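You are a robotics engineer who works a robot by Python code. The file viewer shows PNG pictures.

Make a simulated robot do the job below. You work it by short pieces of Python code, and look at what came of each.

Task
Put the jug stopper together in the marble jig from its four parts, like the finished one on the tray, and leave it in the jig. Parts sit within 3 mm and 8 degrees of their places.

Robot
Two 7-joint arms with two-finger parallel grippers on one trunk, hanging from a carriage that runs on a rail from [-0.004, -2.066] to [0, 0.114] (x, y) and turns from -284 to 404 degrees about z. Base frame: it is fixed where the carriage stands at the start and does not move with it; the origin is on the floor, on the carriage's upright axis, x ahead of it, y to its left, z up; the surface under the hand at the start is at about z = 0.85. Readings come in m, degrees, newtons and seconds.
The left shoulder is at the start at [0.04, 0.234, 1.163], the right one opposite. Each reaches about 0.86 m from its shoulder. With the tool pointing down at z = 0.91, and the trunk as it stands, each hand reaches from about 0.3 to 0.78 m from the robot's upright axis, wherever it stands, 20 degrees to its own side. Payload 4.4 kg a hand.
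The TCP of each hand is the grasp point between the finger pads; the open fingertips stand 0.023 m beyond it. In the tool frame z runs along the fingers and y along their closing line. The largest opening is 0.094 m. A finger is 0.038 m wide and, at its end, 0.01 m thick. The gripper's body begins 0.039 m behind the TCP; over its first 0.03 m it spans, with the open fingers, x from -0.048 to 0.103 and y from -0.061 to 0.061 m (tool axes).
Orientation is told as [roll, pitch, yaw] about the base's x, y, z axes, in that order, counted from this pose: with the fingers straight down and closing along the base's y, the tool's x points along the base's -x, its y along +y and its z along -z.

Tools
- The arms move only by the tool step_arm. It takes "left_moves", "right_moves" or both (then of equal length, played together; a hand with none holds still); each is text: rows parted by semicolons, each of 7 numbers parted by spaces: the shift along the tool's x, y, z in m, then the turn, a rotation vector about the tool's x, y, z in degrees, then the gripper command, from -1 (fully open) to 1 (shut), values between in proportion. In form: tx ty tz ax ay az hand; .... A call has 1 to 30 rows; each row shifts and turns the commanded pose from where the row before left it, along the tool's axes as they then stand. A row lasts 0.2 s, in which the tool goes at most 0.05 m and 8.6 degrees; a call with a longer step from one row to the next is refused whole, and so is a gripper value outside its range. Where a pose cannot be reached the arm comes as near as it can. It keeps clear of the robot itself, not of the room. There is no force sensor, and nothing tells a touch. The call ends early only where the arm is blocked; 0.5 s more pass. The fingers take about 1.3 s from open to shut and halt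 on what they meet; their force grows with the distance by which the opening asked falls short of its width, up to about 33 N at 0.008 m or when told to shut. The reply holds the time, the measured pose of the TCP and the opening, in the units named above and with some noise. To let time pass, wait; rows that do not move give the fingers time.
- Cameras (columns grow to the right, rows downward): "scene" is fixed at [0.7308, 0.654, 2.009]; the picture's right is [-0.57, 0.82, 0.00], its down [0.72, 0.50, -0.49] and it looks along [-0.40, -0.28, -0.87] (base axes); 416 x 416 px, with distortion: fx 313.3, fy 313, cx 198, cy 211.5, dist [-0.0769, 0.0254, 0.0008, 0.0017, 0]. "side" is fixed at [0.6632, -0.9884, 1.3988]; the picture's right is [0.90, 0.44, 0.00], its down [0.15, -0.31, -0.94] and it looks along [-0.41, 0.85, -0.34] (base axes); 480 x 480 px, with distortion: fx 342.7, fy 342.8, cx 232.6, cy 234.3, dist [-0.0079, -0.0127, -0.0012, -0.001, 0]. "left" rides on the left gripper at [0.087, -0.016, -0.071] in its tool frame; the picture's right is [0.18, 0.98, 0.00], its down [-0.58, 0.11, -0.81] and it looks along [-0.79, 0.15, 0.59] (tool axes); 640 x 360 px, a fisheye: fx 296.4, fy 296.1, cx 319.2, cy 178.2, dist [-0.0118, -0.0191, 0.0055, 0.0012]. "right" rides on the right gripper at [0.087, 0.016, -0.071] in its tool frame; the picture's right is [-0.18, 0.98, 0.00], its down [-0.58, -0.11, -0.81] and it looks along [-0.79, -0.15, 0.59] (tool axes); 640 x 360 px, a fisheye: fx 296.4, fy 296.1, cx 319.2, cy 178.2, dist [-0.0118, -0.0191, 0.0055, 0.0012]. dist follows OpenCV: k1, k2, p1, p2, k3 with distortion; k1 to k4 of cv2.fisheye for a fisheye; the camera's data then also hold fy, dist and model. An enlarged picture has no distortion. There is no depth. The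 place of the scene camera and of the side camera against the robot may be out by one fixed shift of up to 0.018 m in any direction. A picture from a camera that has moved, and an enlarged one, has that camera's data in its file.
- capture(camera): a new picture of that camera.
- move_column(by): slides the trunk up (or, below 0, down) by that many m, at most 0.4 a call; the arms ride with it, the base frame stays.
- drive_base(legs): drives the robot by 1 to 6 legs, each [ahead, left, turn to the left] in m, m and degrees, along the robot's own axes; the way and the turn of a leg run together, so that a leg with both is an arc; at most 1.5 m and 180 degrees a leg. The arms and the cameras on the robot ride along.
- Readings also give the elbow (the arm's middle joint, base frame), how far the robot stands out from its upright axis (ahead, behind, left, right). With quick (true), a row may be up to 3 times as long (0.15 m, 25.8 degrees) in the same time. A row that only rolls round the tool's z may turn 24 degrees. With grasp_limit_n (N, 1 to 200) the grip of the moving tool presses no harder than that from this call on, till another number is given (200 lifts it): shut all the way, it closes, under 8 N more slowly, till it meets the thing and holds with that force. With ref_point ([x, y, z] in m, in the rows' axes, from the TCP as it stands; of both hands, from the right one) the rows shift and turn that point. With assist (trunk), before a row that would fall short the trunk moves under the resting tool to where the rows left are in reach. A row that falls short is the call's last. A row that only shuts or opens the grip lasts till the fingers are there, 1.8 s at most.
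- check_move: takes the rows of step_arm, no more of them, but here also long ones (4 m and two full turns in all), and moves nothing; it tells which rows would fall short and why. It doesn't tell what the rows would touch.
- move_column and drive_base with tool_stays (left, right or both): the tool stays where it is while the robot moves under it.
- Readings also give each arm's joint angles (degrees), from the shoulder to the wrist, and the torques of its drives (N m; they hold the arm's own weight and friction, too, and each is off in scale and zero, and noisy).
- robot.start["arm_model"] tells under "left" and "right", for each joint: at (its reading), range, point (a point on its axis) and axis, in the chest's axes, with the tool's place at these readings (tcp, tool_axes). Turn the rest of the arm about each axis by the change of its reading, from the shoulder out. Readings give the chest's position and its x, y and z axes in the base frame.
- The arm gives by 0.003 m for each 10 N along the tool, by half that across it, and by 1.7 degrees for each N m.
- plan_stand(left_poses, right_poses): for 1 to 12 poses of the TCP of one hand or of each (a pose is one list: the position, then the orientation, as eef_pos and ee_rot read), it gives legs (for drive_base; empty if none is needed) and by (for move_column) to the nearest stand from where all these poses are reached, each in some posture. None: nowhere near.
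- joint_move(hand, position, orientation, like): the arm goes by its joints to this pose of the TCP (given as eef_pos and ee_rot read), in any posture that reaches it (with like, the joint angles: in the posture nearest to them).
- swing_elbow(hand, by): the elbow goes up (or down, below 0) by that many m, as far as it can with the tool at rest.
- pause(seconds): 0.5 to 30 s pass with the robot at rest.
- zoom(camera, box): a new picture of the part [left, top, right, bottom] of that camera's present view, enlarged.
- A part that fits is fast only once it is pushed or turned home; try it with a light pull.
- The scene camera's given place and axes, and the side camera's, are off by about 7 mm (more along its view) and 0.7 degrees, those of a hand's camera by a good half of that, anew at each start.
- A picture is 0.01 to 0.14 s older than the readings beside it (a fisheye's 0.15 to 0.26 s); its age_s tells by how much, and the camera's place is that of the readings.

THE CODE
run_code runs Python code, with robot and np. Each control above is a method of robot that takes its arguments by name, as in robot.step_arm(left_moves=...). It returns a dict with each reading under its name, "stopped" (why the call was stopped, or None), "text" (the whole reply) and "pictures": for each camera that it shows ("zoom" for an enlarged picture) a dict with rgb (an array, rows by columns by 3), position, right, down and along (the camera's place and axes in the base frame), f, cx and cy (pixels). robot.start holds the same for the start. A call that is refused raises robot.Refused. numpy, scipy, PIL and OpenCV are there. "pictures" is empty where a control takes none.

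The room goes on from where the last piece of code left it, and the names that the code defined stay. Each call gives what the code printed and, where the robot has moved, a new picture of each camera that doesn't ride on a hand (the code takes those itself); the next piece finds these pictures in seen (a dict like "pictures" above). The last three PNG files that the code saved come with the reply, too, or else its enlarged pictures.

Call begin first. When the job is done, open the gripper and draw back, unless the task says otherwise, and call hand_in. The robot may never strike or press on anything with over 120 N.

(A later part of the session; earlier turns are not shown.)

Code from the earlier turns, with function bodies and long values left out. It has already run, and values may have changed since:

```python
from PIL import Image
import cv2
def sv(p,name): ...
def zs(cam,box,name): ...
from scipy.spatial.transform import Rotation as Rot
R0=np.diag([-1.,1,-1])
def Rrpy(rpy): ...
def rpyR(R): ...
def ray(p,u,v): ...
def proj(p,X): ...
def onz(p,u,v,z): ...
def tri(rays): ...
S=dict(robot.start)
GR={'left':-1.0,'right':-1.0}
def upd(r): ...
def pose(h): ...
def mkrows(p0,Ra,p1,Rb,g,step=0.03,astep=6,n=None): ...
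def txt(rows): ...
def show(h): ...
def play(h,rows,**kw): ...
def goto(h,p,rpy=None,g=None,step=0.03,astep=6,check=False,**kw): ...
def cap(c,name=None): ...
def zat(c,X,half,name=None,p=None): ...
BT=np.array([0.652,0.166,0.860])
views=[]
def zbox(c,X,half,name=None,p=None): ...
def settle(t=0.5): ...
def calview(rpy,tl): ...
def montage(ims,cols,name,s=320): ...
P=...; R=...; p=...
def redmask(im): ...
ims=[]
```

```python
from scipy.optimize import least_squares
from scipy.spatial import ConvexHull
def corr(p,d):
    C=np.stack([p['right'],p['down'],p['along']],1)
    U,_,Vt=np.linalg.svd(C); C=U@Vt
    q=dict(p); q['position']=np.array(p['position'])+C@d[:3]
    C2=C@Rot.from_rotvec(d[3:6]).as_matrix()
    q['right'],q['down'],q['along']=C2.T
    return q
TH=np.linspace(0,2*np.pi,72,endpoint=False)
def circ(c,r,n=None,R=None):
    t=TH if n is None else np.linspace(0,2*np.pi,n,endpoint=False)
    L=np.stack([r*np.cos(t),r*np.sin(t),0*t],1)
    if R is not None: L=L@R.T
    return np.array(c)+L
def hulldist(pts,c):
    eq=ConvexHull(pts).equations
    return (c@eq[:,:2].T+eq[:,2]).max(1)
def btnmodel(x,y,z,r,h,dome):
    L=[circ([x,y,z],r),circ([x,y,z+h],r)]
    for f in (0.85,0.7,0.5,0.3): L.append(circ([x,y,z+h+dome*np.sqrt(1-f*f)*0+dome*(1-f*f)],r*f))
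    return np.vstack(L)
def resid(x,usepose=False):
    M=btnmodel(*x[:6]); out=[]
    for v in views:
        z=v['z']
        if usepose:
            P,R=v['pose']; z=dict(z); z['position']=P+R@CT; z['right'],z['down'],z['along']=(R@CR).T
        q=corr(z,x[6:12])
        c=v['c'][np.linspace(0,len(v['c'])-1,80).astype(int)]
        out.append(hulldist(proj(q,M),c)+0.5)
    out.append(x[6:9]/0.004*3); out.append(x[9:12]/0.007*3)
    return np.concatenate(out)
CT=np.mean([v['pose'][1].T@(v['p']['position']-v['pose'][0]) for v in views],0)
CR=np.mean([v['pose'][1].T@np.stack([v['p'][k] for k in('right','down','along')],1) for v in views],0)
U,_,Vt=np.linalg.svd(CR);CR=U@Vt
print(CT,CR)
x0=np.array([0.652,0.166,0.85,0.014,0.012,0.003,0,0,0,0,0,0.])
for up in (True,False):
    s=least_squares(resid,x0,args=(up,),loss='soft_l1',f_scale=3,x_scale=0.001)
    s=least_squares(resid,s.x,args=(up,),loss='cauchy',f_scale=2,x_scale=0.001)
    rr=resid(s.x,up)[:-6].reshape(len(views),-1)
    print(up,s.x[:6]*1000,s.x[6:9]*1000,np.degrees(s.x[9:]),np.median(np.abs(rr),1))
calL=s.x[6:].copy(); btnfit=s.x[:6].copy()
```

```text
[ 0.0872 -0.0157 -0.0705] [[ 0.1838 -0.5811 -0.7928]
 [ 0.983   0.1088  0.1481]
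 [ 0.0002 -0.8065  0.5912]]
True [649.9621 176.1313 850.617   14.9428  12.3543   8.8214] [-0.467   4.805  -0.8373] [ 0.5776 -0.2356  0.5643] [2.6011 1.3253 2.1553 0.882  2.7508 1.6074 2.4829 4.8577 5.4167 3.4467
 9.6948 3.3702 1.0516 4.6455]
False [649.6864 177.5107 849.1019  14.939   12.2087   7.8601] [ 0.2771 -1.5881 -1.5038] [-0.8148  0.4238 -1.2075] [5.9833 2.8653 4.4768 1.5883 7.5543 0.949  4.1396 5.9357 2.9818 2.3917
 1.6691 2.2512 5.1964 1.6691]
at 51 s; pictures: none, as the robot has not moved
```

```python
goto('left',[0.625,0.17,0.95],[0,0,0]); settle()
log=[]
def snap():
    p=cap('left'); z=robot.zoom(camera='left',box=[250,40,390,180])['pictures']['zoom']
    P,R=pose('left'); return dict(p=p,z=z,P=P,rpy=np.array(S['left_ee_rot']),q=np.array(S['left_joint angles']))
def camtcp(p):
    C=np.stack([p[k] for k in('right','down','along')],1); U,_,Vt=np.linalg.svd(C); C=U@Vt
    R=C@CR.T; return p['position']-R@CT,R
log.append(snap())
for d in [(0,0,0),(0,0,0),(0,0.001,0),(0,0.001,0),(0,-0.001,0),(0,-0.001,0),(0,0.01,0),(0,-0.01,0),(0.01,0,0),(-0.01,0,0),(0,0,-0.01),(0,0,0.01)]:
    play('left',[list(d)+[0,0,0,-1]]); settle(); log.append(snap())
for e in log:
    c=redmask(e['z']['rgb']); m=cv2.moments(c.astype(np.float32)); u,v=m['m10']/m['m00'],m['m01']/m['m00']
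    Pc,Rc=camtcp(e['p'])
    print(e['P']*1000,e['rpy'],'|',np.round(Pc*1000,1),np.round(rpyR(Rc),2),'|',round(u,1),round(v,1),np.round(onz(e['z'],u,v,0.856)[:2]*1000,2),e['q'])
sv(log[-1]['z'],'a.png')
ps3=zs('scene',[15,200,165,350],'b.png')
```

```text
left [0.6254 0.1707 0.9489] [0.0, 0.2, 0.2] w 0.0939 q [20.9, 106.9, -44.4, 113.8, 96.6, -63.5, 58.0] t 52.0
[624.  170.1 949.2] [0.  0.2 0.2] | [625.2 171.2 949.9] [-0.02  0.23  0.13] | 316.8 206.1 [648.64 176.36] [ 20.9 106.9 -44.5 114.   96.5 -63.3  58.1]
[624.  170.1 949.3] [0.  0.1 0.2] | [625.2 171.1 950. ] [-0.02  0.22  0.13] | 316.8 204.3 [648.43 176.29] [ 20.9 107.  -44.5 114.   96.5 -63.3  58.1]
[623.9 170.1 949.2] [0.  0.2 0.2] | [625.2 171.1 950. ] [-0.02  0.23  0.13] | 317.4 204.5 [648.43 176.39] [ 20.9 107.  -44.5 114.   96.5 -63.3  58.1]
[626.2 171.6 949.2] [0.  0.2 0.2] | [625.3 170.9 950.5] [-0.05  0.28  0.2 ] | 313.8 199.7 [648.04 175.53] [ 20.9 106.9 -44.6 113.8  96.6 -63.4  57.9]
[625.4 172.8 948.8] [0.  0.1 0.2] | [626.  173.5 949. ] [0.02 0.25 0.14] | 306.7 197.0 [647.49 176.85] [ 21.  107.1 -44.8 113.7  96.7 -63.2  57.6]
[626.1 172.  950.7] [0.  0.1 0.2] | [624.5 171.5 951.1] [-0.01  0.19  0.11] | 316.0 195.5 [647.01 176.42] [ 21.  107.  -44.5 113.8  96.7 -63.4  57.8]
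[626.4 170.4 950.7] [0.  0.2 0.2] | [625.5 170.5 950.1] [-0.09  0.29  0.2 ] | 319.9 193.9 [646.8  175.68] [ 20.9 106.8 -44.3 113.7  96.6 -63.6  57.9]
[625.7 180.6 949.6] [0.  0.1 0.2] | [626.7 181.  950. ] [0.03 0.19 0.09] | 256.5 183.9 [648.17 176.54] [ 21.3 108.3 -46.2 113.6  97.6 -62.   56.3]
[624.5 171.1 949.7] [0.  0.2 0.2] | [625.5 171.6 950.7] [0.04 0.28 0.12] | 314.9 198.2 [648.06 176.44] [ 20.9 107.  -44.5 113.8  96.7 -63.4  57.9]
[615.1 171.1 950.2] [0.  0.1 0.2] | [614.9 171.9 950.8] [-0.04  0.25  0.12] | 308.3 250.5 [647.14 177.36] [ 21.1 108.1 -45.4 115.9  96.4 -62.2  59.2]
[625.9 171.2 949.5] [0.  0.2 0.2] | [626.1 171.1 948.7] [-0.05  0.32  0.22] | 318.8 196.3 [646.84 176.07] [ 20.9 106.9 -44.3 113.8  96.6 -63.5  57.9]
[625.7 171.8 959.4] [0.  0.1 0.2] | [625.2 171.5 959.8] [0.06 0.31 0.09] | 319.4 159.8 [646.85 176.94] [ 21.4 107.7 -43.7 114.   97.7 -64.4  57.6]
[624.5 171.5 951.3] [0.  0.2 0.2] | [625.5 170.7 950.2] [-0.05  0.21  0.15] | 319.5 199.7 [648.03 176.15] [ 20.9 106.9 -44.3 113.9  96.6 -63.5  58. ]
at 64 s; pictures: scene, side, a.png, b.png
```

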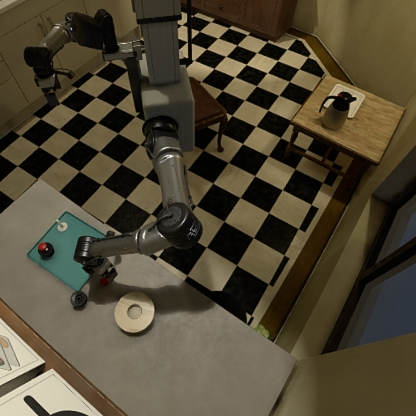

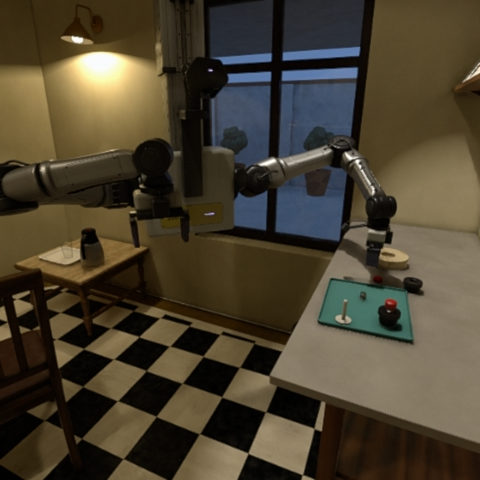

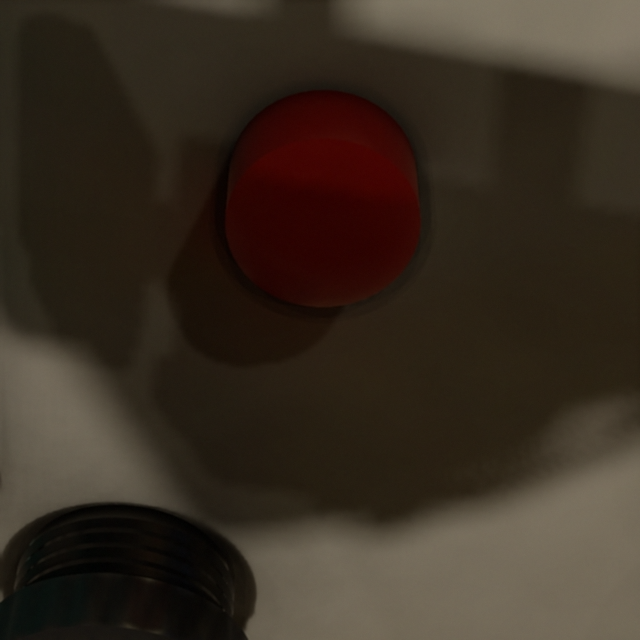

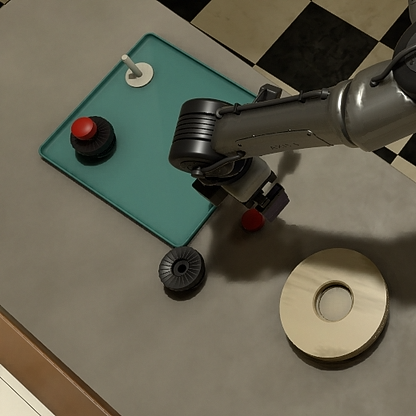

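```python
offs=np.cumsum([(0,0,0),(0,0,0),(0,0,0),(0,0.001,0),(0,0.001,0),(0,-0.001,0),(0,-0.001,0),(0,0.01,0),(0,-0.01,0),(0.01,0,0),(-0.01,0,0),(0,0,-0.01),(0,0,0.01)],0)@R0.T
Pm=np.mean([(e['P']+camtcp(e['p'])[0])/2-o for e,o in zip(log[2:],offs[2:])],0)
rm=np.mean([(e['rpy']+rpyR(camtcp(e['p'])[1]))/2 for e in log[2:]],0)
print(Pm,rm)
CMD={'left':[Pm,Rrpy(rm)]}
def mv(p=None,rpy=None,g=None,step=0.03,astep=7,h='left',n=None,quiet=False,**kw):
    p0,Ra=CMD[h]
    p=p0 if p is None else np.array(p,float)
    Rb=Ra if rpy is None else (rpy if np.shape(rpy)==(3,3) else Rrpy(rpy))
    if g is not None: GR[h]=g
    rows=mkrows(p0,Ra,p,Rb,GR[h],step,astep,n)
    r=play(h,rows,**kw); CMD[h]=[p.copy(),Rb]
    if not quiet: print('cmd',np.round(p*1000,1),np.round(rpyR(Rb),1),'err',np.round((pose(h)[0]-p)*1000,1),np.round(np.array(S[h+'_ee_rot'])-rpyR(Rb),1),'w',S[h+'_width'],'t',S['clock'])
    return r
def look(X,half=55,name=None):
    settle(); p=cap('left'); z=zbox('left',X,half,name,p=p)
    return dict(p=p,z=z,pose=pose('left'),cmd=(CMD['left'][0].copy(),CMD['left'][1].copy()),cam=camtcp(p))
BT=np.array([0.650,0.177,0.858])
views2=[]
for z,yaws in [(0.905,[0,-45,-90]),(0.96,[-90,-45,0,45,85]),(0.905,[85,45])]:
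    for yaw in yaws:
        mv([0.650,0.177,z],[0,0,yaw]); views2.append(look(BT,55))
mv([0.650,0.177,0.96],[0,0,0])
for P,rpy in [([0.56,0.177,0.93],[0,0,0]),([0.54,0.15,1.02],[0,0,0]),([0.60,0.21,0.93],[0,0,0]),([0.61,0.177,0.93],[0,-20,0]),([0.65,0.177,0.95],[0,20,0])]:
    mv(P,rpy); views2.append(look(BT,55))
mv([0.650,0.177,0.98],[0,0,0])
ims=[]
for v in views2:
    c=redmask(v['z']['rgb']); v['c']=c
    im=(255*(v['z']['rgb']/255.)**0.6).astype(np.uint8).copy(); cv2.polylines(im,[c.astype(np.int32)],True,(0,255,0),1); ims.append(im)
montage(ims,4,'a.png',300)
```

```text
[0.6254 0.171  0.95  ] [-0.0069  0.2047  0.1712]
cmd [650. 177. 905.] [0. 0. 0.] err [ 0.1 -0.9 -0.2] [ 0.3  0.  -0.5] w 0.0939 t 65.0
cmd [650. 177. 905.] [  0.   0. -45.] err [-0.5  0.4  1.3] [ 0.1 -0.1 -0.3] w 0.0939 t 67.3
cmd [650. 177. 905.] [  0.   0. -90.] err [-0.5  0.1 -0.6] [ 0.1  0.3 -0.5] w 0.0939 t 69.6
cmd [650. 177. 960.] [  0.   0. -90.] err [-0.5  0.  -0.5] [ 0.2  0.3 -0.3] w 0.0939 t 70.8
cmd [650. 177. 960.] [  0.   0. -45.] err [ 0.8 -1.   0.4] [ 0.2  0.3 -0.2] w 0.0939 t 73.1
cmd [650. 177. 960.] [0. 0. 0.] err [ 0.8 -0.5  0.6] [ 0.1  0.  -0.1] w 0.0939 t 75.3
cmd [650. 177. 960.] [ 0.  0. 45.] err [ 0.2  0.3 -0.5] [ 0.1  0.2 -0.3] w 0.0939 t 77.5
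cmd [650. 177. 960.] [ 0.  0. 85.] err [ 0.2 -0.1 -0.4] [ 0.2 -0.4 -0.3] w 0.0939 t 79.5
cmd [650. 177. 905.] [ 0.  0. 85.] err [ 0.5 -0.6  0.3] [ 0.1 -0.3 -0.5] w 0.0939 t 80.9
cmd [650. 177. 905.] [ 0.  0. 45.] err [ 0.6 -0.3  0.3] [ 0.1  0.  -0. ] w 0.0939 t 82.9
cmd [650. 177. 960.] [0. 0. 0.] err [-0.2 -0.3  0.6] [ 0.  -0.3 -0.4] w 0.0939 t 85.3
cmd [560. 177. 930.] [0. 0. 0.] err [0.1 0.9 0.2] [ 0.  -0.4 -0.1] w 0.0939 t 86.6
cmd [ 540.  150. 1020.] [0. 0. 0.] err [-2.  -1.4  0.2] [ 0.  -0.4 -0.1] w 0.0939 t 88.2
cmd [600. 210. 930.] [0. 0. 0.] err [ 0.2  0.4 -1.1] [ 0.  -0.3 -0.1] w 0.0939 t 90.3
cmd [610. 177. 930.] [  0. -20.   0.] err [ 1.  -1.5 -0.3] [ 0.2  0.2 -0.1] w 0.0939 t 91.9
cmd [650. 177. 950.] [ 0. 20.  0.] err [-0.7  0.4 -0.3] [-0.1  0.1 -0.4] w 0.0939 t 94.0
cmd [650. 177. 980.] [0. 0. 0.] err [ 0.7 -0.6  0.3] [ 0.2  0.  -0.3] w 0.0939 t 95.5
at 95 s; pictures: scene, side, a.png
```

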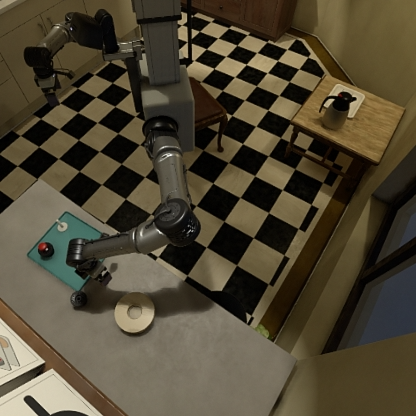

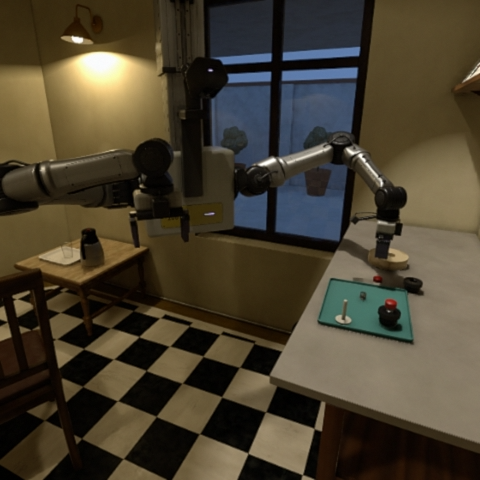

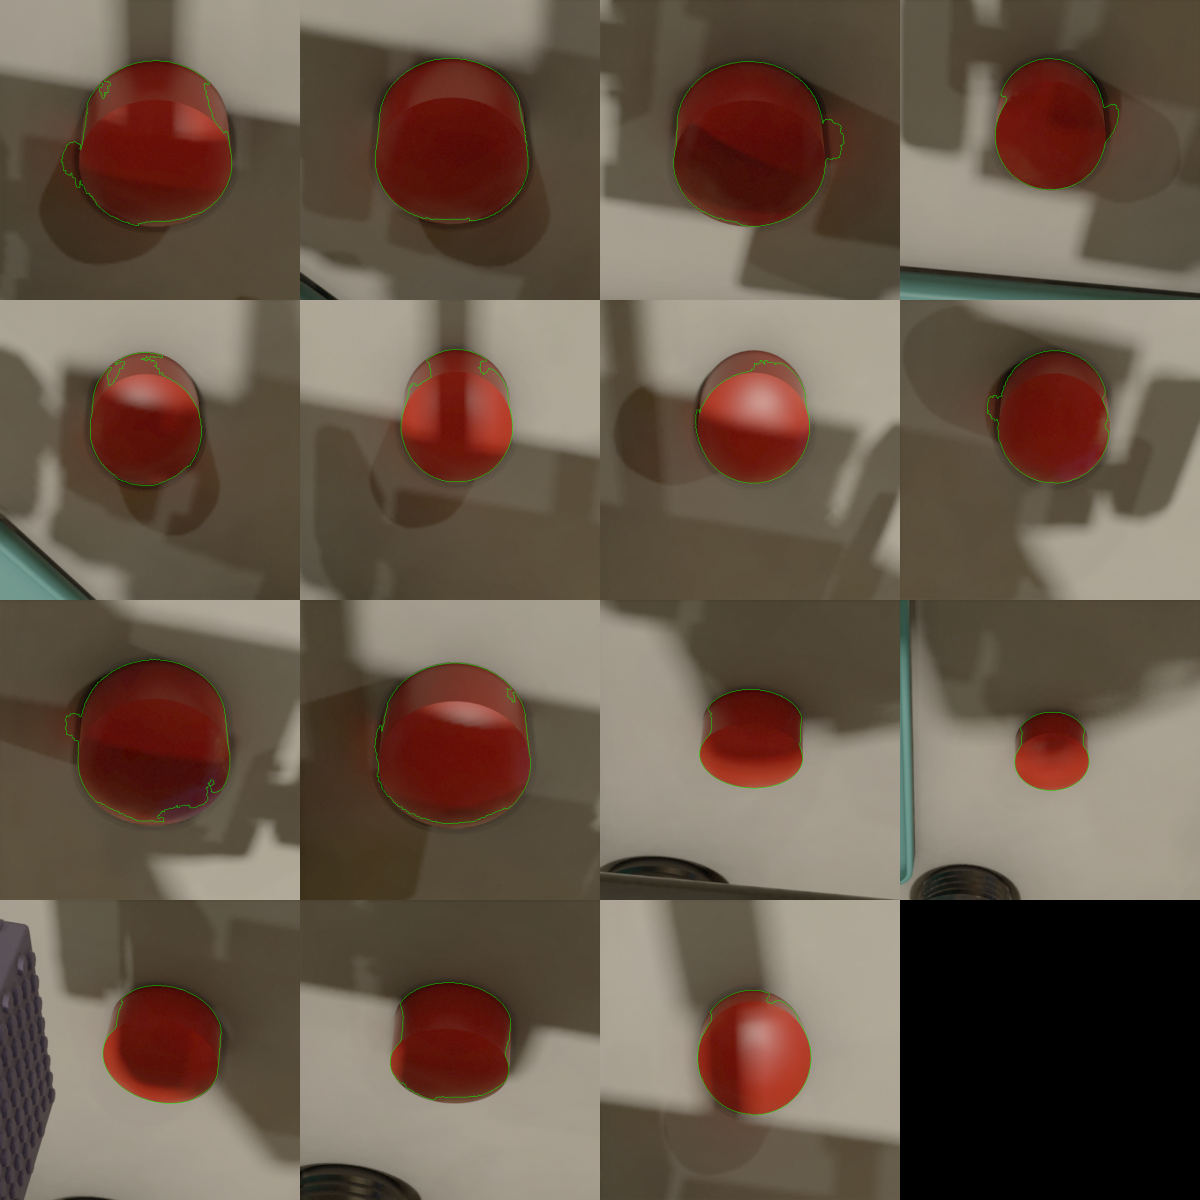

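```python
def bestpose(v,w=0.7):
    Pp,Rp=v['pose']; Pc,Rc=v.get('cam') or camtcp(v['p'])
    R=Rot.from_matrix([Rp,Rc]).mean(weights=[0.7,0.3]).as_matrix()
    Pm=(Pp+Pc)/2
    if 'cmd' in v: Pm=w*v['cmd'][0]+(1-w)*Pm
    return Pm,R
def vcam(v,cal=None,key='z',w=0.7):
    P,R=bestpose(v,w); z=dict(v[key]); z['position']=P+R@CT; z['right'],z['down'],z['along']=(R@CR).T
    return corr(z,calL if cal is None else cal)
def resid2(x,w,V):
    M=btnmodel(*x[:5],0.003); out=[]
    for v in V:
        q=vcam(v,x[5:11],w=w)
        c=v['c'][np.linspace(0,len(v['c'])-1,80).astype(int)]
        out.append((hulldist(proj(q,M),c)+0.5)*(1 if 'cmd' in v else 0.6))
    out.append(x[5:8]/0.003*8); out.append(x[8:11]/0.006*8)
    return np.concatenate(out)
x0=np.array([0.650,0.177,0.85,0.015,0.012,0,0,0,0,0,0.])
for w,V in ((1,views2),(0.7,views2),(0,views2),(0.7,views2+views)):
    s=least_squares(resid2,x0,args=(w,V),loss='soft_l1',f_scale=4,x_scale=0.001)
    rr=resid2(s.x,w,V)[:-6].reshape(len(V),-1)
    print(w,s.x[:5]*1000,s.x[5:8]*1000,np.degrees(s.x[8:]),np.round(np.median(np.abs(rr),1),1),s.cost)
    q=corr(dict(position=CT,right=CR[:,0],down=CR[:,1],along=CR[:,2],f=1000,cx=0,cy=0),s.x[5:]); print('   tcp axis px',proj(q,[[0,0,0],[0,0,0.023],[0,0,0.06]]).ravel(),q['position'])
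calL=s.x[5:].copy(); btnfit=s.x[:5].copy()
```

```text
1 [649.7583 176.6068 850.4127  15.0185  12.2624] [-0.3957  3.9287 -2.8626] [ 0.2816 -0.1137 -0.1971] [5.5 1.8 1.4 3.5 4.1 4.4 2.1 1.6 2.7 2.2 3.7 1.6 1.9 3.6 2.6] 15072.503983614975
   tcp axis px [   0.392   -67.0705    1.0861 -202.4671    1.94   -369.0207] [ 0.0871 -0.0161 -0.0753]
0.7 [649.7661 176.6237 849.918   15.0239  12.2931] [-0.2373  3.6021 -2.664 ] [ 0.3009 -0.1233 -0.2273] [5.7 2.3 1.3 3.6 4.7 3.7 2.2 1.8 1.8 2.5 4.  1.5 2.1 2.9 2.8] 15306.856130648042
   tcp axis px [  -0.7865  -64.0424    0.1261 -199.9199    1.2481 -366.9803] [ 0.0872 -0.0159 -0.0749]
0 [649.8106 176.6498 848.9873  15.0556  12.3443] [ 0.2014  3.0606 -2.4354] [ 0.3429 -0.1654 -0.3166] [6.1 3.3 1.5 3.8 7.  4.8 4.6 2.3 2.3 4.  4.8 2.  3.4 4.6 2.8] 17895.624940011032
   tcp axis px [  -3.7767  -58.7829   -2.2449 -195.3544   -0.3628 -363.1522] [ 0.0874 -0.0155 -0.0744]
0.7 [649.7789 176.6147 849.6235  15.1058  12.163 ] [-0.7078  3.0753 -2.7576] [ 0.1954  0.0425 -0.106 ] [5.4 2.3 1.3 3.1 3.3 4.  2.8 3.  2.2 2.8 4.8 3.  1.4 3.  3.6 2.1 2.1 4.2
 1.2 3.8 1.  1.7 1.8 2.2 2.  2.4 1.1 2.3 2.7] 23616.965855820134
   tcp axis px [   0.2334  -61.2838    0.4311 -197.619     0.6743 -365.3664] [ 0.0875 -0.0164 -0.0746]
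at 95 s; pictures: none, as the robot has not moved
```

```python
def gam(im,g=0.55): return (255*(im/255.)**g).astype(np.uint8)
def flip(im): return np.ascontiguousarray(im[::-1,::-1])
BD=np.array([0.756,0.156,0.875]); SP=np.array([0.619,0.026,0.865])
vb=[]
mv([0.745,0.156,0.945],[0,0,0]); vb.append(look(BD,75))
mv([0.756,0.165,0.945],[0,0,-90]); vb.append(look(BD,75))
mv([0.79,0.156,0.975],[0,25,0],check=False) if False else None
mv([0.66,0.156,0.93],[0,0,0]); vb.append(look(BD,55))
vs=[]
mv([0.61,0.026,0.93],[0,0,0]); vs.append(look(SP,40))
mv([0.619,0.035,0.93],[0,0,-90]); vs.append(look(SP,40))
mv([0.57,0.026,0.92],[0,0,0]); vs.append(look(SP,40))
mv([0.60,0.026,0.99],[0,0,0])
montage([flip(gam(v['z']['rgb'])) for v in vb],3,'a.png',640)
montage([flip(gam(v['z']['rgb'],0.7)) for v in vs],3,'b.png',640)
```

```text
cmd [745. 156. 945.] [0. 0. 0.] err [ 0.2 -1.2  0.5] [ 0.1  0.3 -0.4] w 0.0939 t 96.8
cmd [756. 165. 945.] [  0.   0. -90.] err [ 1.4 -0.3 -0.5] [ 0.   0.2 -0.2] w 0.0939 t 100.2
cmd [660. 156. 930.] [0. 0. 0.] err [ 0.2  1.2 -1.2] [ 0.1  0.2 -0.2] w 0.0939 t 103.6
cmd [610.  26. 930.] [0. 0. 0.] err [-0.3  0.6  0.1] [ 0.2  0.1 -0.4] w 0.0939 t 105.6
cmd [619.  35. 930.] [  0.   0. -90.] err [ 0.1  1.4 -1.4] [-0.1  0.1 -0.5] w 0.0939 t 109.0
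cmd [570.  26. 920.] [0. 0. 0.] err [-2.3 -0.2 -2. ] [ 0.3 -0.2  0.1] w 0.0939 t 112.5
cmd [600.  26. 990.] [0. 0. 0.] err [ 0.7 -1.   0.1] [ 0.3 -0.2 -0.1] w 0.0939 t 114.1
at 114 s; pictures: scene, side, a.png, b.png
```

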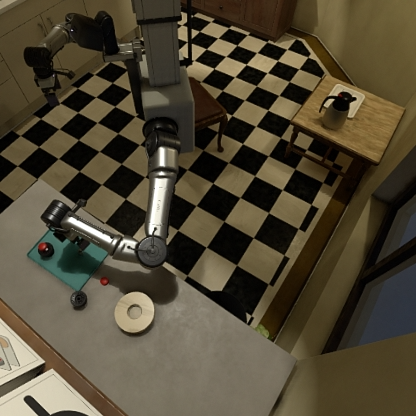

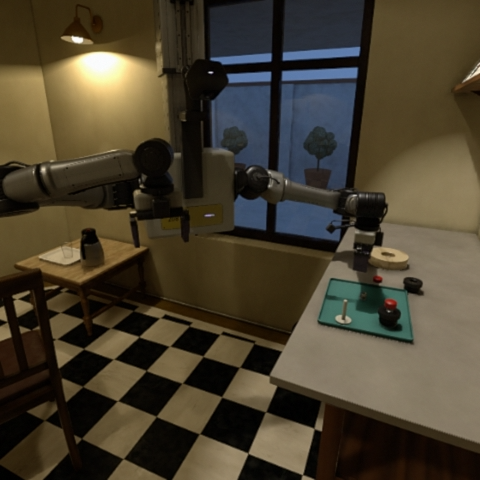

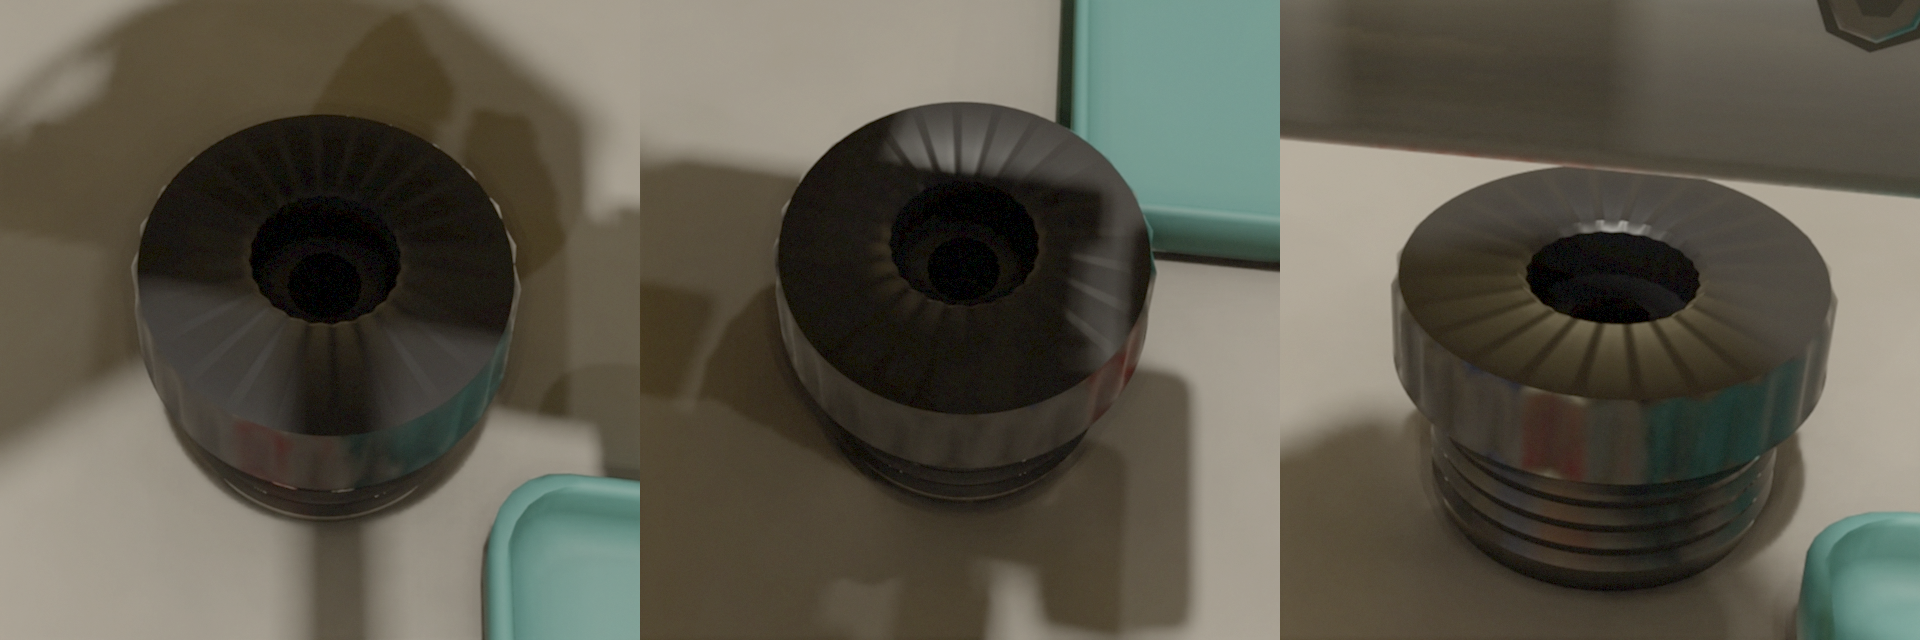

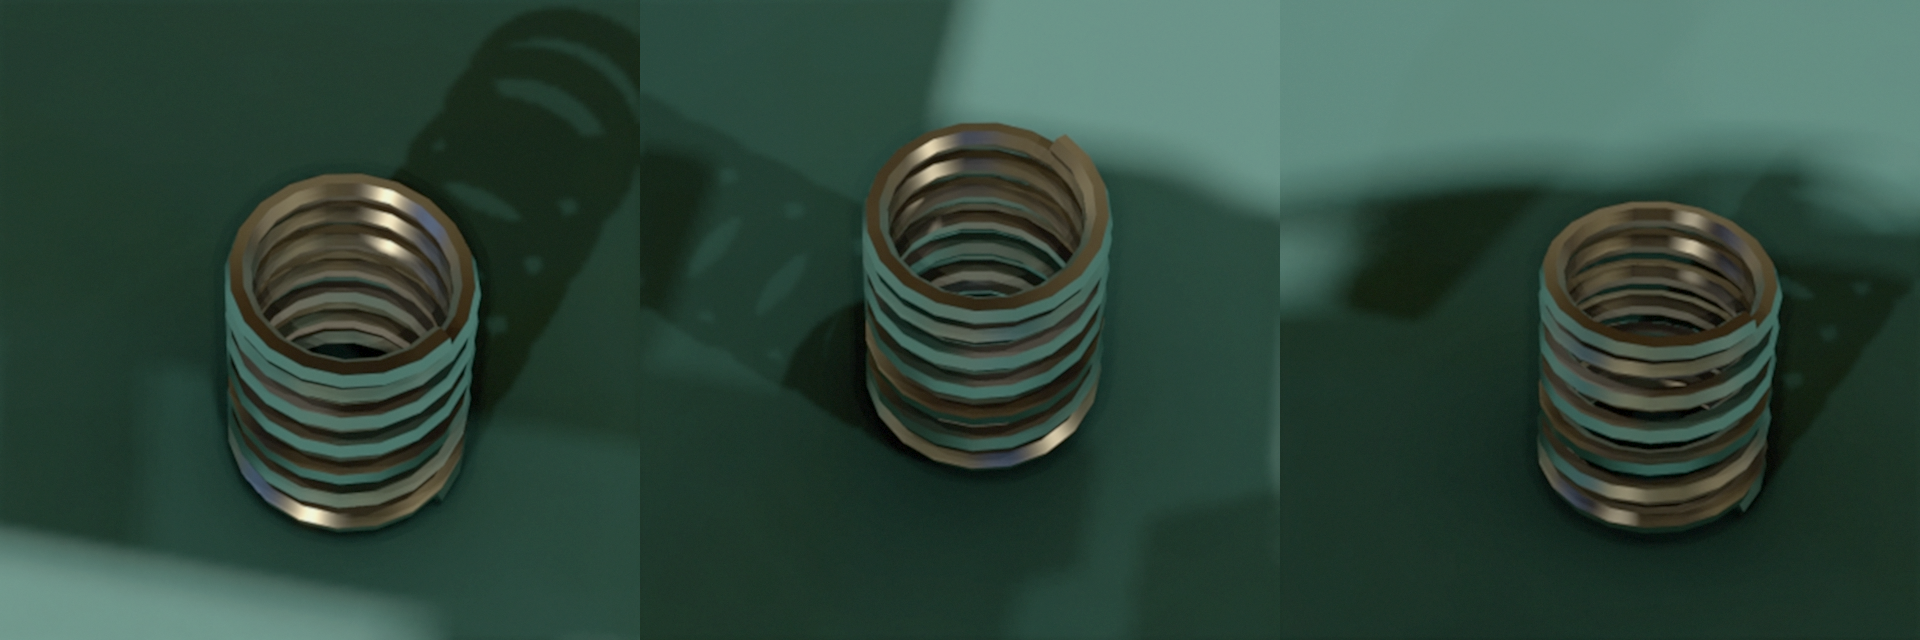

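```python
def unf(pts,k=0): return [(639-(u-640*k),639-v) for u,v in pts]
def fitcirc(obs,x0,fixz=None,fixr=None):
    # obs: list of (cam, pts)
    def f(x):
        z=x[2] if fixz is None else fixz; r=x[3] if fixr is None else fixr
        o=[]
        for q,pts in obs:
            for u,v in pts:
                X=onz(q,u,v,z); o.append((np.hypot(X[0]-x[0],X[1]-x[1])-r)*1000)
        return np.array(o+[(x[2]-z)*1000,(x[3]-r)*1000])
    s=least_squares(f,x0,x_scale=0.001,loss='soft_l1',f_scale=0.3)
    return s.x,float(np.sqrt(np.mean(s.fun**2)))
def fc(V,P,x0,name='',**kw):
    x,e=fitcirc([(vcam(v),unf(p,k)) for k,(v,p) in enumerate(zip(V,P)) if p],x0,**kw); print(name,np.round(x*1000,2),'rms',round(e,2)); return x
bt=fc(vb,[[(327,114),(138,275),(515,275),(325,435)],[(962,102),(779,255),(1151,255),(963,413)],[(1613,166),(1399,272),(1832,285),(1615,399)]],[.756,.156,.885,.028],'body top')
br=fc(vb,[[(251,260),(401,262),(326,196),(326,323)],[(891,243),(1039,243),(965,180),(965,305)],[(1526,275),(1700,280),(1612,232),(1612,323)]],[.756,.156,.885,.01],'recess')
bb=fc(vb,[[(289,286),(361,286),(325,253)],[(928,271),(1000,271),(964,238)],[]],[.756,.156,.875,.005],'bore')
st=fc(vs,[[(347,173),(229,275),(476,280),(350,372)],[(985,123),(867,213),(1109,215),(985,310)],[(1660,201),(1543,272),(1777,275),(1660,347)]],[.619,.026,.875,.009],'spring top')
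si=fc(vs,[[(347,183),(243,272),(461,280),(350,360)],[(985,132),(880,213),(1096,215),(985,297)],[(1660,208),(1555,272),(1763,275),(1660,337)]],[.619,.026,.875,.009],'spring in')
VL=np.array([0.585,-0.123,0.885]); MD=np.array([0.695,-0.085,0.89])
vv=[];vm=[]
mv([0.585,-0.123,0.99],[0,0,0])
mv([0.575,-0.123,0.96],[0,0,0]); vv.append(look(VL,60))
mv([0.585,-0.11,0.96],[0,0,-90]); vv.append(look(VL,60))
mv([0.54,-0.123,0.96],[0,0,0]); vv.append(look(VL,60))
mv([0.62,-0.07,0.975],[0,0,0]); vm.append(look(MD,55))
mv([0.695,0.0,0.975],[0,0,-90]); vm.append(look(MD,55))
mv([0.695,0.02,0.93],[0,-20,-90]); vm.append(look(MD,55))
mv([0.65,0.02,1.0],[0,0,-45])
montage([flip(gam(v['z']['rgb'],0.8)) for v in vv],3,'a.png',640)
montage([flip(gam(v['z']['rgb'],0.6)) for v in vm],3,'b.png',640)
```

```text
body top [754.6  153.11 886.56  27.85] rms 0.37
recess [754.54 153.11 885.73  11.23] rms 0.37
bore [754.59 153.21 878.11   5.61] rms 0.08
spring top [617.36  21.32 875.75   9.04] rms 0.51
spring in [617.34  21.34 875.82   8.03] rms 0.5
cmd [ 585. -123.  990.] [0. 0. 0.] err [-1.9 -0.3 -2.9] [ 0.5 -0.1 -0.1] w 0.0939 t 115.5
cmd [ 575. -123.  960.] [0. 0. 0.] err [-1.6  0.  -0.2] [ 0.3 -0.2  0. ] w 0.0939 t 116.2
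cmd [ 585. -110.  960.] [  0.   0. -90.] err [-0.1 -0.1 -1.8] [ 0.1  0.1 -0.6] w 0.0939 t 119.6
cmd [ 540. -123.  960.] [0. 0. 0.] err [-1.9  0.3 -2.8] [ 0.3  0.1 -0.1] w 0.0939 t 123.1
cmd [620. -70. 975.] [0. 0. 0.] err [-1.  -0.5 -0.7] [ 0.1  0.1 -0.3] w 0.0939 t 124.8
cmd [695.   0. 975.] [  0.   0. -90.] err [-0.1  0.2 -1.3] [-0.1  0.2 -0.4] w 0.0939 t 128.3
cmd [695.  20. 930.] [  0. -20. -90.] err [-0.8 -0.8 -1. ] [ 0.1 -0.  -0.3] w 0.0939 t 129.8
cmd [ 650.   20. 1000.] [  0.   0. -45.] err [-1.2 -0.6 -1.6] [ 0.2 -0.1 -0.1] w 0.0939 t 132.4
at 132 s; pictures: scene, side, a.png, b.png
```

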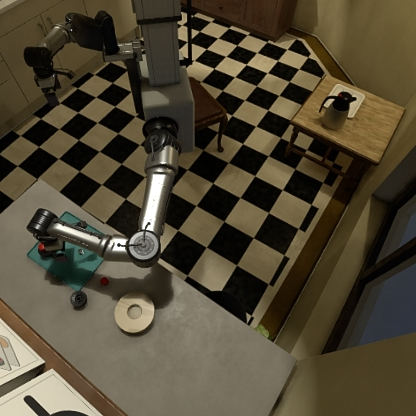

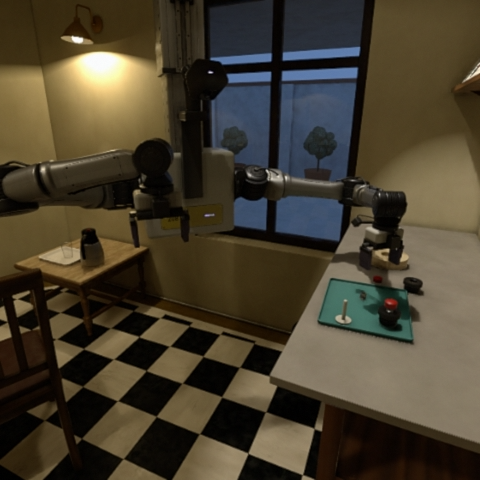

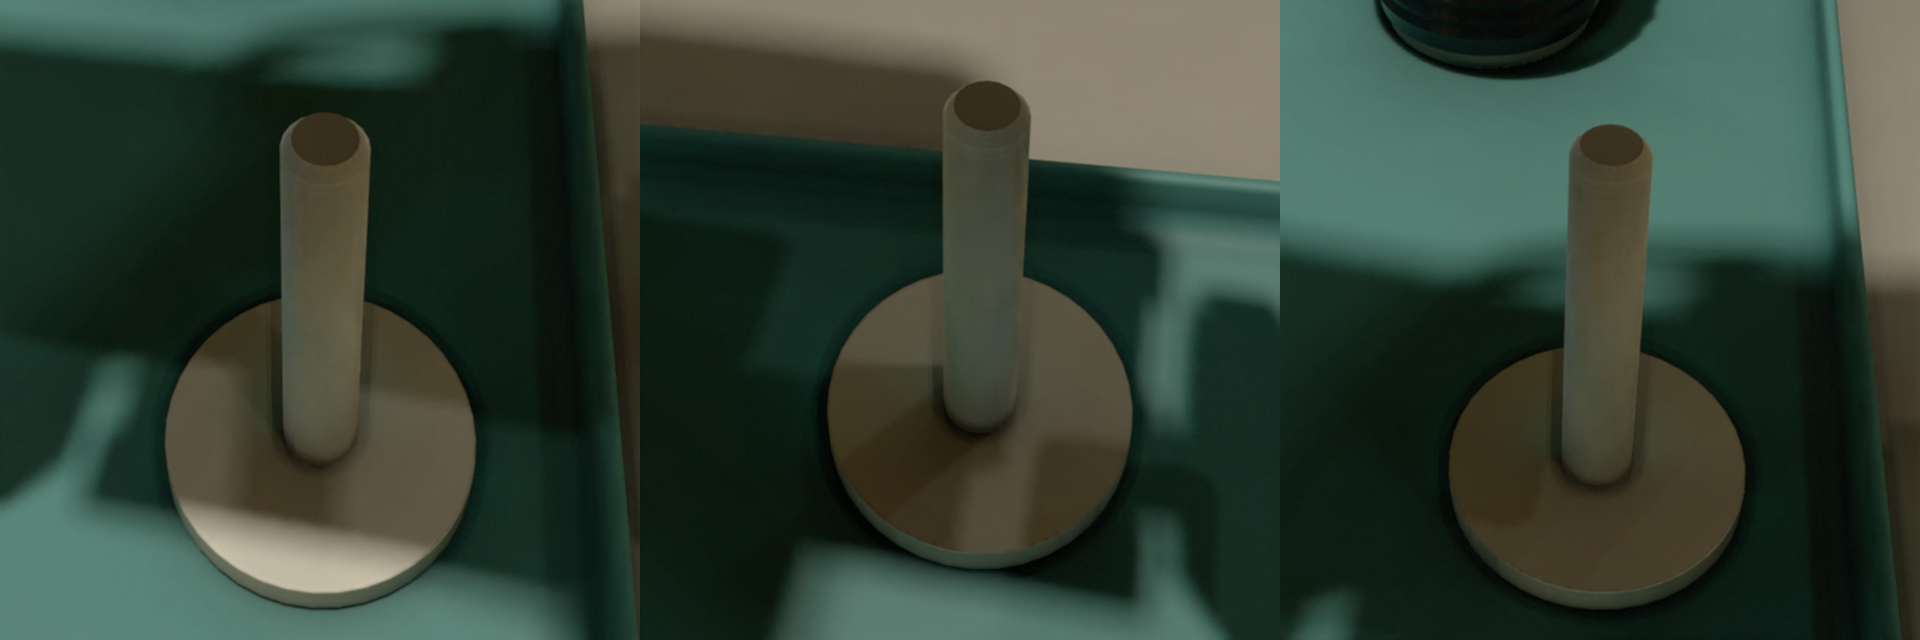

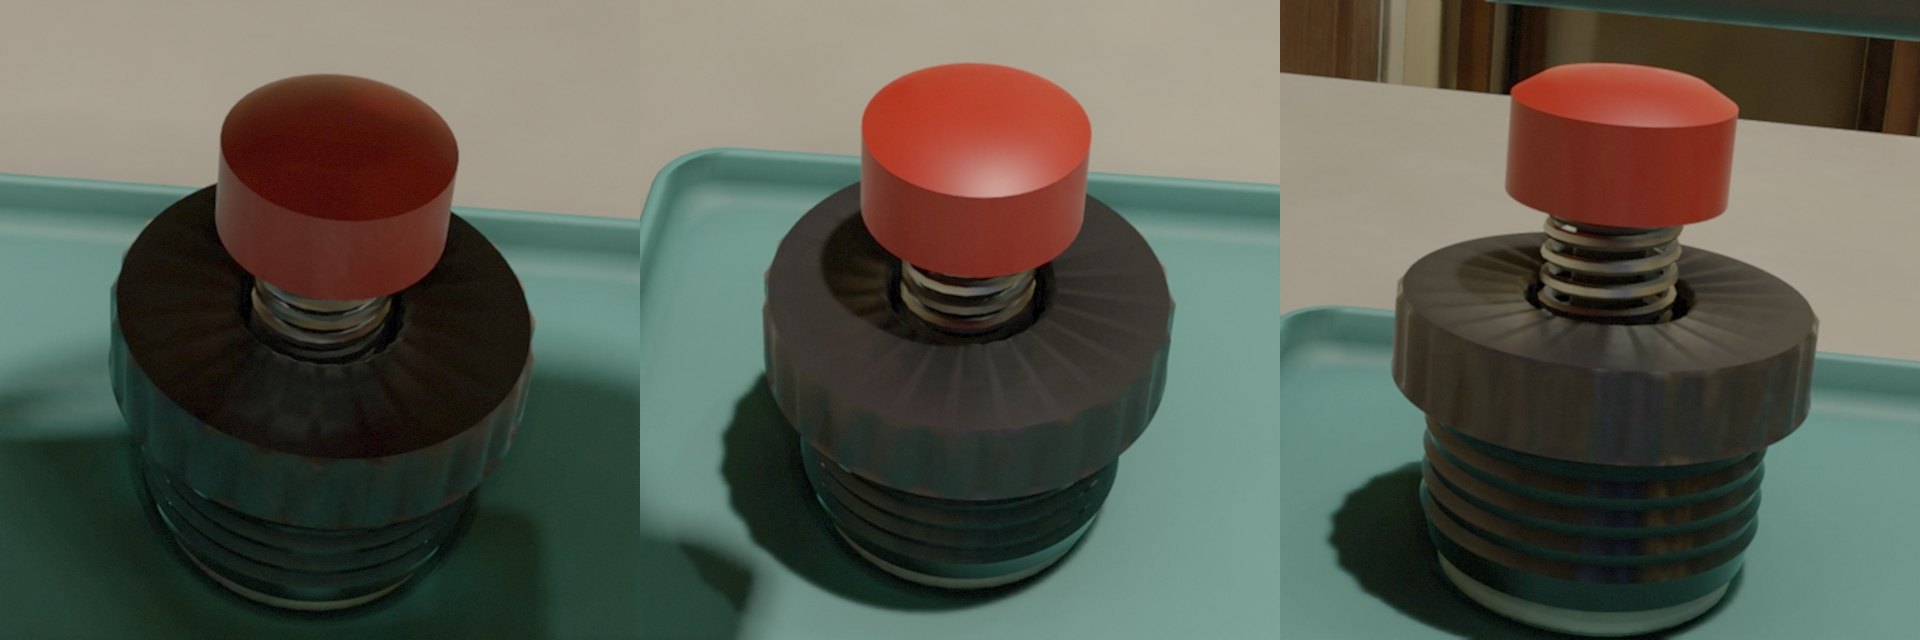

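```python
vt=fc(vv,[[(325,112),(291,139),(360,139),(325,166)],[(987,81),(953,106),(1021,106),(987,131)],[(1611,124),(1579,145),(1643,145),(1611,166)]],[.585,-.123,.915,.003],'stem top flat')
vd=fc(vv,[[(165,442),(476,442),(320,593),(240,314),(402,314)],[(828,412),(1132,412),(980,554),(900,291),(1062,292)],[(1449,472),(1745,472),(1597,591),(1520,366),(1680,366)]],[.585,-.123,.86,.02],'disc top')
for k,(v,a,b) in enumerate(zip(vv,[(280,155),(943,120),(1569,162)],[(371,155),(1030,120),(1652,162)])):
    q=vcam(v); A,B=[onz(q,*p,vt[2]-0.002) for p in unf([a,b],k)]; print('stem dia',np.linalg.norm(A-B))
mt=fc(vm,[[(118,300),(530,320),(325,458),(180,203),(480,232)],[(769,295),(1170,305),(970,429),(830,195),(1120,197)],[(1402,288),(1813,322),(1610,368),(1500,237),(1720,252)]],[.695,-.085,.895,.028],'model body top')
mb=fc(vm,[[(220,142),(458,157),(338,220)],[(862,127),(1091,134),(975,197)],[(1511,95),(1739,113),(1625,126)]],[.695,-.085,.92,.015],'model button rim')
mb2=fc(vm,[[(216,218),(447,230),(332,298)],[(861,205),(1084,212),(972,277)],[(1506,187),(1728,205),(1618,226)]],[.695,-.085,.91,.015],'model button bottom')
print(S['left_elbow'],S['left_joint angles'])
JG=np.array([0.671,0.353,0.88])
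vj=[]
mv([0.671,0.353,1.0],[0,0,0])
mv([0.660,0.353,0.945],[0,0,0]); vj.append(look(JG,70))
mv([0.671,0.353,0.96],[0,0,-90]); vj.append(look(JG,70))
mv([0.671,0.353,0.96],[0,0,0]);
mv([0.671,0.353,0.96],[0,0,80]); vj.append(look(JG,70))
mv([0.671,0.353,0.99],[0,0,0])
montage([flip(gam(v['z']['rgb'],0.7)) for v in vj],3,'a.png',640)
```

```text
stem top flat [ 583.   -125.88  919.46    3.8 ] rms 0.34
disc top [ 582.87 -125.9   860.5    21.05] rms 0.52
stem dia 0.010030988552975418
stem dia 0.009846589496902484
stem dia 0.009856130816216167
model body top [694.28 -88.06 895.01  27.93] rms 0.82
model button rim [694.43 -87.75 922.28  14.94] rms 0.23
model button bottom [694.52 -87.88 909.29  14.98] rms 0.2
[0.5232, 0.3187, 1.1199] [59.2, 76.8, -53.8, 106.6, 85.1, -97.7, 27.2]
cmd [ 671.  353. 1000.] [0. 0. 0.] err [-0.4 -0.6 -1.3] [ 0.   0.  -0.1] w 0.0939 t 135.3
cmd [660. 353. 945.] [0. 0. 0.] err [-0.3  0.1 -2.1] [ 0.1  0.  -0.1] w 0.0939 t 136.2
cmd [671. 353. 960.] [  0.   0. -90.] err [ 0.2  0.5 -0.5] [-0.1 -0.1 -0.3] w 0.0939 t 139.6
cmd [671. 353. 960.] [0. 0. 0.] err [0.  0.1 0.3] [0.1 0.  0.1] w 0.0939 t 143.2
cmd [671. 353. 960.] [ 0.  0. 80.] err [0.5 0.1 0.6] [ 0.2  0.  -0.1] w 0.0939 t 145.9
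cmd [671. 353. 990.] [0. 0. 0.] err [0.5 0.2 0.3] [ 0.1 -0.1  0. ] w 0.0939 t 149.2
at 149 s; pictures: scene, side, a.png
```

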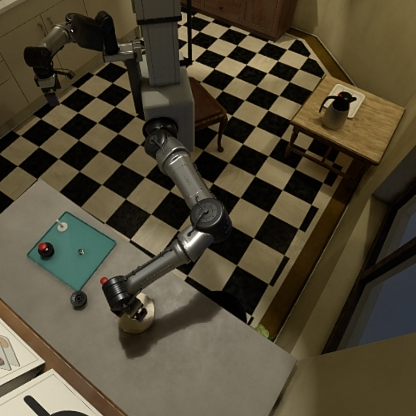

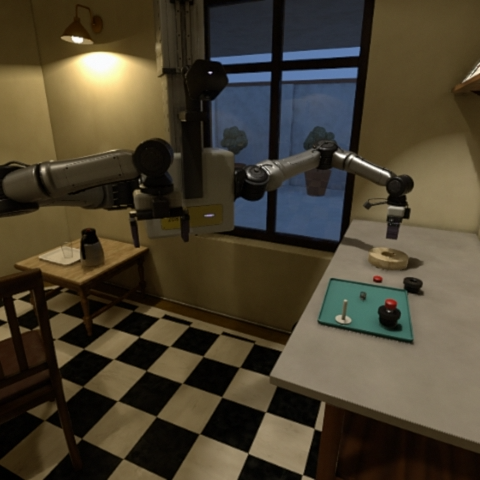

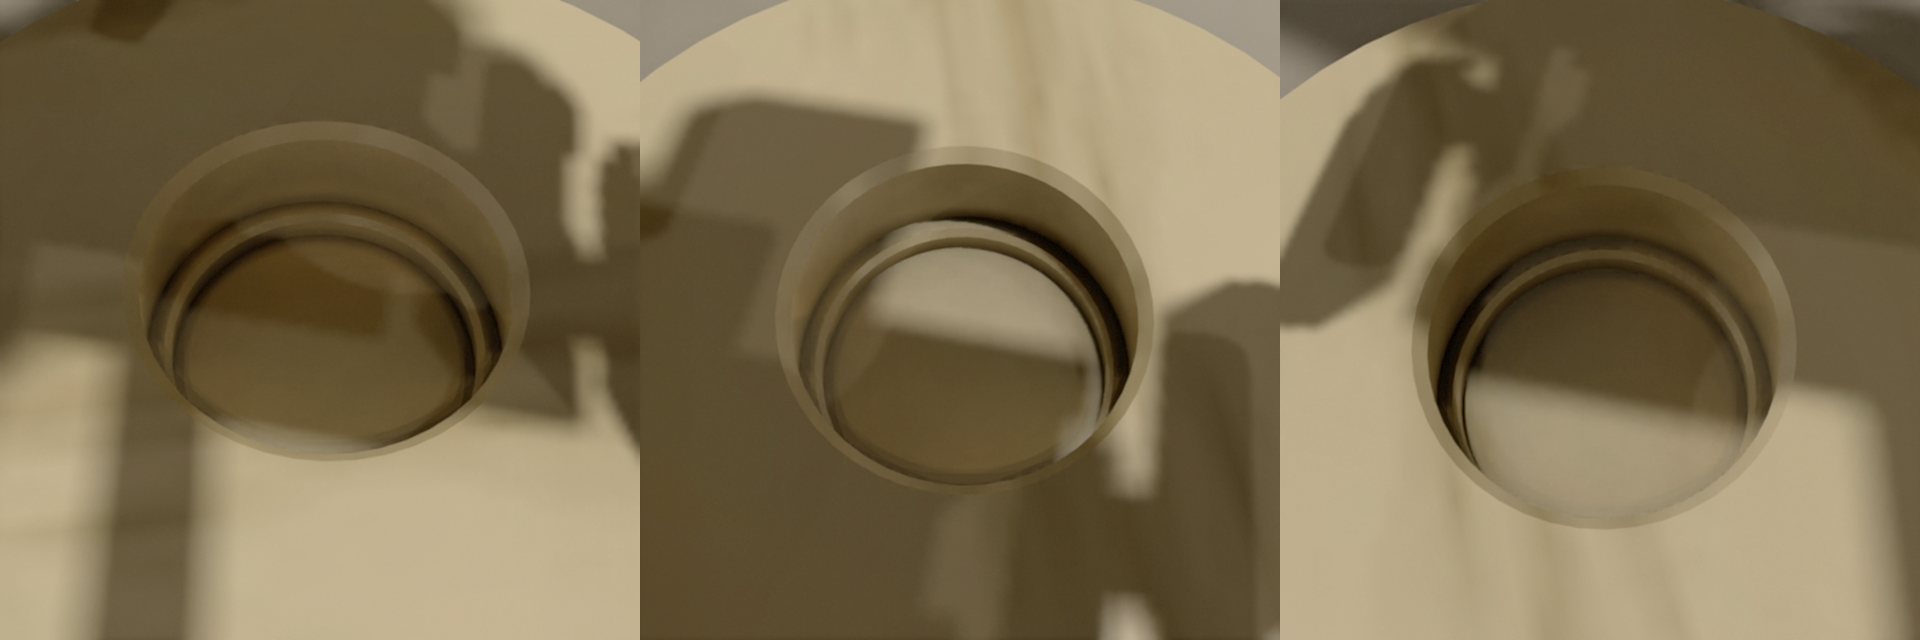

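```python
j1=fc(vj,[[(326,121),(126,285),(529,290),(327,460)],[(965,146),(776,318),(1154,322),(965,494)],[(1603,167),(1412,348),(1796,348),(1604,528)]],[.671,.353,.88,.028],'jig chamfer outer')
j2=fc(vj,[[(326,140),(143,295),(511,295),(327,453)],[(965,164),(791,325),(1138,328),(965,485)],[(1603,185),(1428,352),(1779,352)]],[.671,.353,.88,.026],'jig bore')
j3=fc(vj,[[(326,235),(173,362),(476,370)],[(965,247),(824,380),(1105,385)],[(1603,267),(1464,405),(1748,405)]],[.671,.353,.862,.022],'pocket')
j4=fc(vj,[[(326,213),(163,350),(488,355)],[(965,232),(814,370),(1115,375)],[(1603,250),(1454,395),(1758,395)]],[.671,.353,.862,.022],'pocket chamfer')
j5=fc(vj,[[(326,200),(147,335),(504,340)],[(965,217),(799,358),(1130,362)],[(1603,235),(1436,385),(1773,390)]],[.671,.353,.862,.025],'ledge')
j6=fc(vj,[[(0,42),(640-2,40)],[(642,80),(1278,78),(790,2),(1135,2)],[(1282,97),(1918,75),(1470,2)]],[.671,.353,.88,.065],'outer')
```

```text
jig chamfer outer [670.75 350.88 888.18  27.07] rms 0.27
jig bore [670.72 350.92 886.15  25.03] rms 0.27
pocket [670.72 350.91 868.04  21.83] rms 0.25
pocket chamfer [670.81 350.84 871.35  23.07] rms 0.42
ledge [670.66 350.85 872.07  25.45] rms 0.34
outer [671.12 351.45 887.56  70.37] rms 0.68
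at 149 s; pictures: none, as the robot has not moved
```

```python
from scipy.ndimage import map_coordinates, gaussian_filter
JC=np.array([0.67073,0.35090])
def gw(w): return 1-2*w/0.094
def edgefit(q,x0,free='xy',arcs=None,win=10,sign=0,n=90,iters=3,sig=1.2):
    im=gaussian_filter((q['rgb'].astype(float)/255)**0.6,(sig,sig,0)); H,W=im.shape[:2]
    x=np.array(x0,float); idx=['xyzr'.index(c) for c in free]
    # angle 0 = towards the camera
    a0=np.arctan2(q['position'][1]-x[1],q['position'][0]-x[0])
    t=np.linspace(-180,180,n,endpoint=False)
    if arcs: t=np.array([a for a in t if any(lo<=a<=hi for lo,hi in arcs)])
    t=np.radians(t)+a0
    def pts(x,dt=0): return proj(q,np.stack([x[0]+x[3]*np.cos(t+dt),x[1]+x[3]*np.sin(t+dt),x[2]+0*t],1))
    for it in range(iters):
        w=max(3,win/(1+it))
        P=pts(x); T=pts(x,1e-3)-P; T/=np.linalg.norm(T,axis=1)[:,None]; N=np.stack([T[:,1],-T[:,0]],1)
        if np.mean(np.sum(N*(P-proj(q,x[:3])),1))<0: N=-N
        s=np.arange(-w,w+.01,0.25); L=P[:,None]+N[:,None]*s[None,:,None]
        prof=np.stack([map_coordinates(im[...,c],[L[...,1],L[...,0]],order=1,mode='nearest') for c in range(3)],-1)
        g=np.gradient(prof,axis=1); G=np.linalg.norm(g,axis=2) if sign==0 else sign*g.sum(2)
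        k=G.argmax(1); E=P+N*s[k][:,None]; ok=(P[:,0]>3)&(P[:,0]<W-4)&(P[:,1]>3)&(P[:,1]<H-4)
        def f(y):
            xx=x.copy(); xx[idx]=y; return np.sum((pts(xx)-E)*N,1)[ok]
        r=least_squares(f,x[idx],loss='cauchy',f_scale=1.0,x_scale=0.001); x[idx]=r.x
    return x,float(np.median(np.abs(r.fun))),E[ok]
def draw(q,circles,g=0.6,dots=None,fl=True):
    im=gam(q['rgb'],g).copy()
    for c in circles:
        for u,v in proj(q,circ(c[:3],c[3],60)): cv2.circle(im,(int(round(u)),int(round(v))),1,(0,255,0),-1)
    if dots is not None:
        for u,v in dots: cv2.circle(im,(int(round(u)),int(round(v))),1,(255,0,255),-1)
    return flip(im) if fl else im
def put(ims,name): Image.fromarray(np.hstack(ims)).save(name)
mv([0.583,-0.126,0.99],[0,0,0],g=gw(0.05))
mv([0.584,-0.126,0.94]); mv([0.584,-0.126,0.908],step=0.015)
v=look([0.583,-0.126,0.885],85); q=vcam(v)
d,e,E=edgefit(q,[.583,-.126,.860,.021],'xyz',arcs=[(-150,-60),(60,150)],win=14); print(d*1000,e)
t,e,E2=edgefit(q,[.583,-.126,.919,.0038],'xy',win=14); print(t*1000,e)
print(bestpose(v)[0]*1000,v['pose'][0]*1000,v['cam'][0]*1000)
put([draw(q,[d,t],dots=E)],'a.png'); sv(v['p'],'b.png')
```

```text
cmd [ 583. -126.  990.] [0. 0. 0.] err [-0.1 -1.4 -1.9] [ 0.3 -0.3  0. ] w 0.0497 t 153.1
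cmd [ 584. -126.  940.] [0. 0. 0.] err [-1.7 -0.1 -0.2] [ 0.2 -0.3 -0.1] w 0.0497 t 154.1
cmd [ 584. -126.  908.] [0. 0. 0.] err [-1.4 -0.5 -0.9] [ 0.2 -0.2 -0.1] w 0.0497 t 155.0
[ 582.6231 -125.7834  860.1531   21.    ] 0.14436798867929834
[ 582.91   -125.5961  919.        3.8   ] 0.2864742733176675
[ 583.468  -126.2285  907.7549] [ 582.8 -126.6  907.4] [ 581.6535 -126.9233  906.966 ]
at 155 s; pictures: scene, side, a.png, b.png
```

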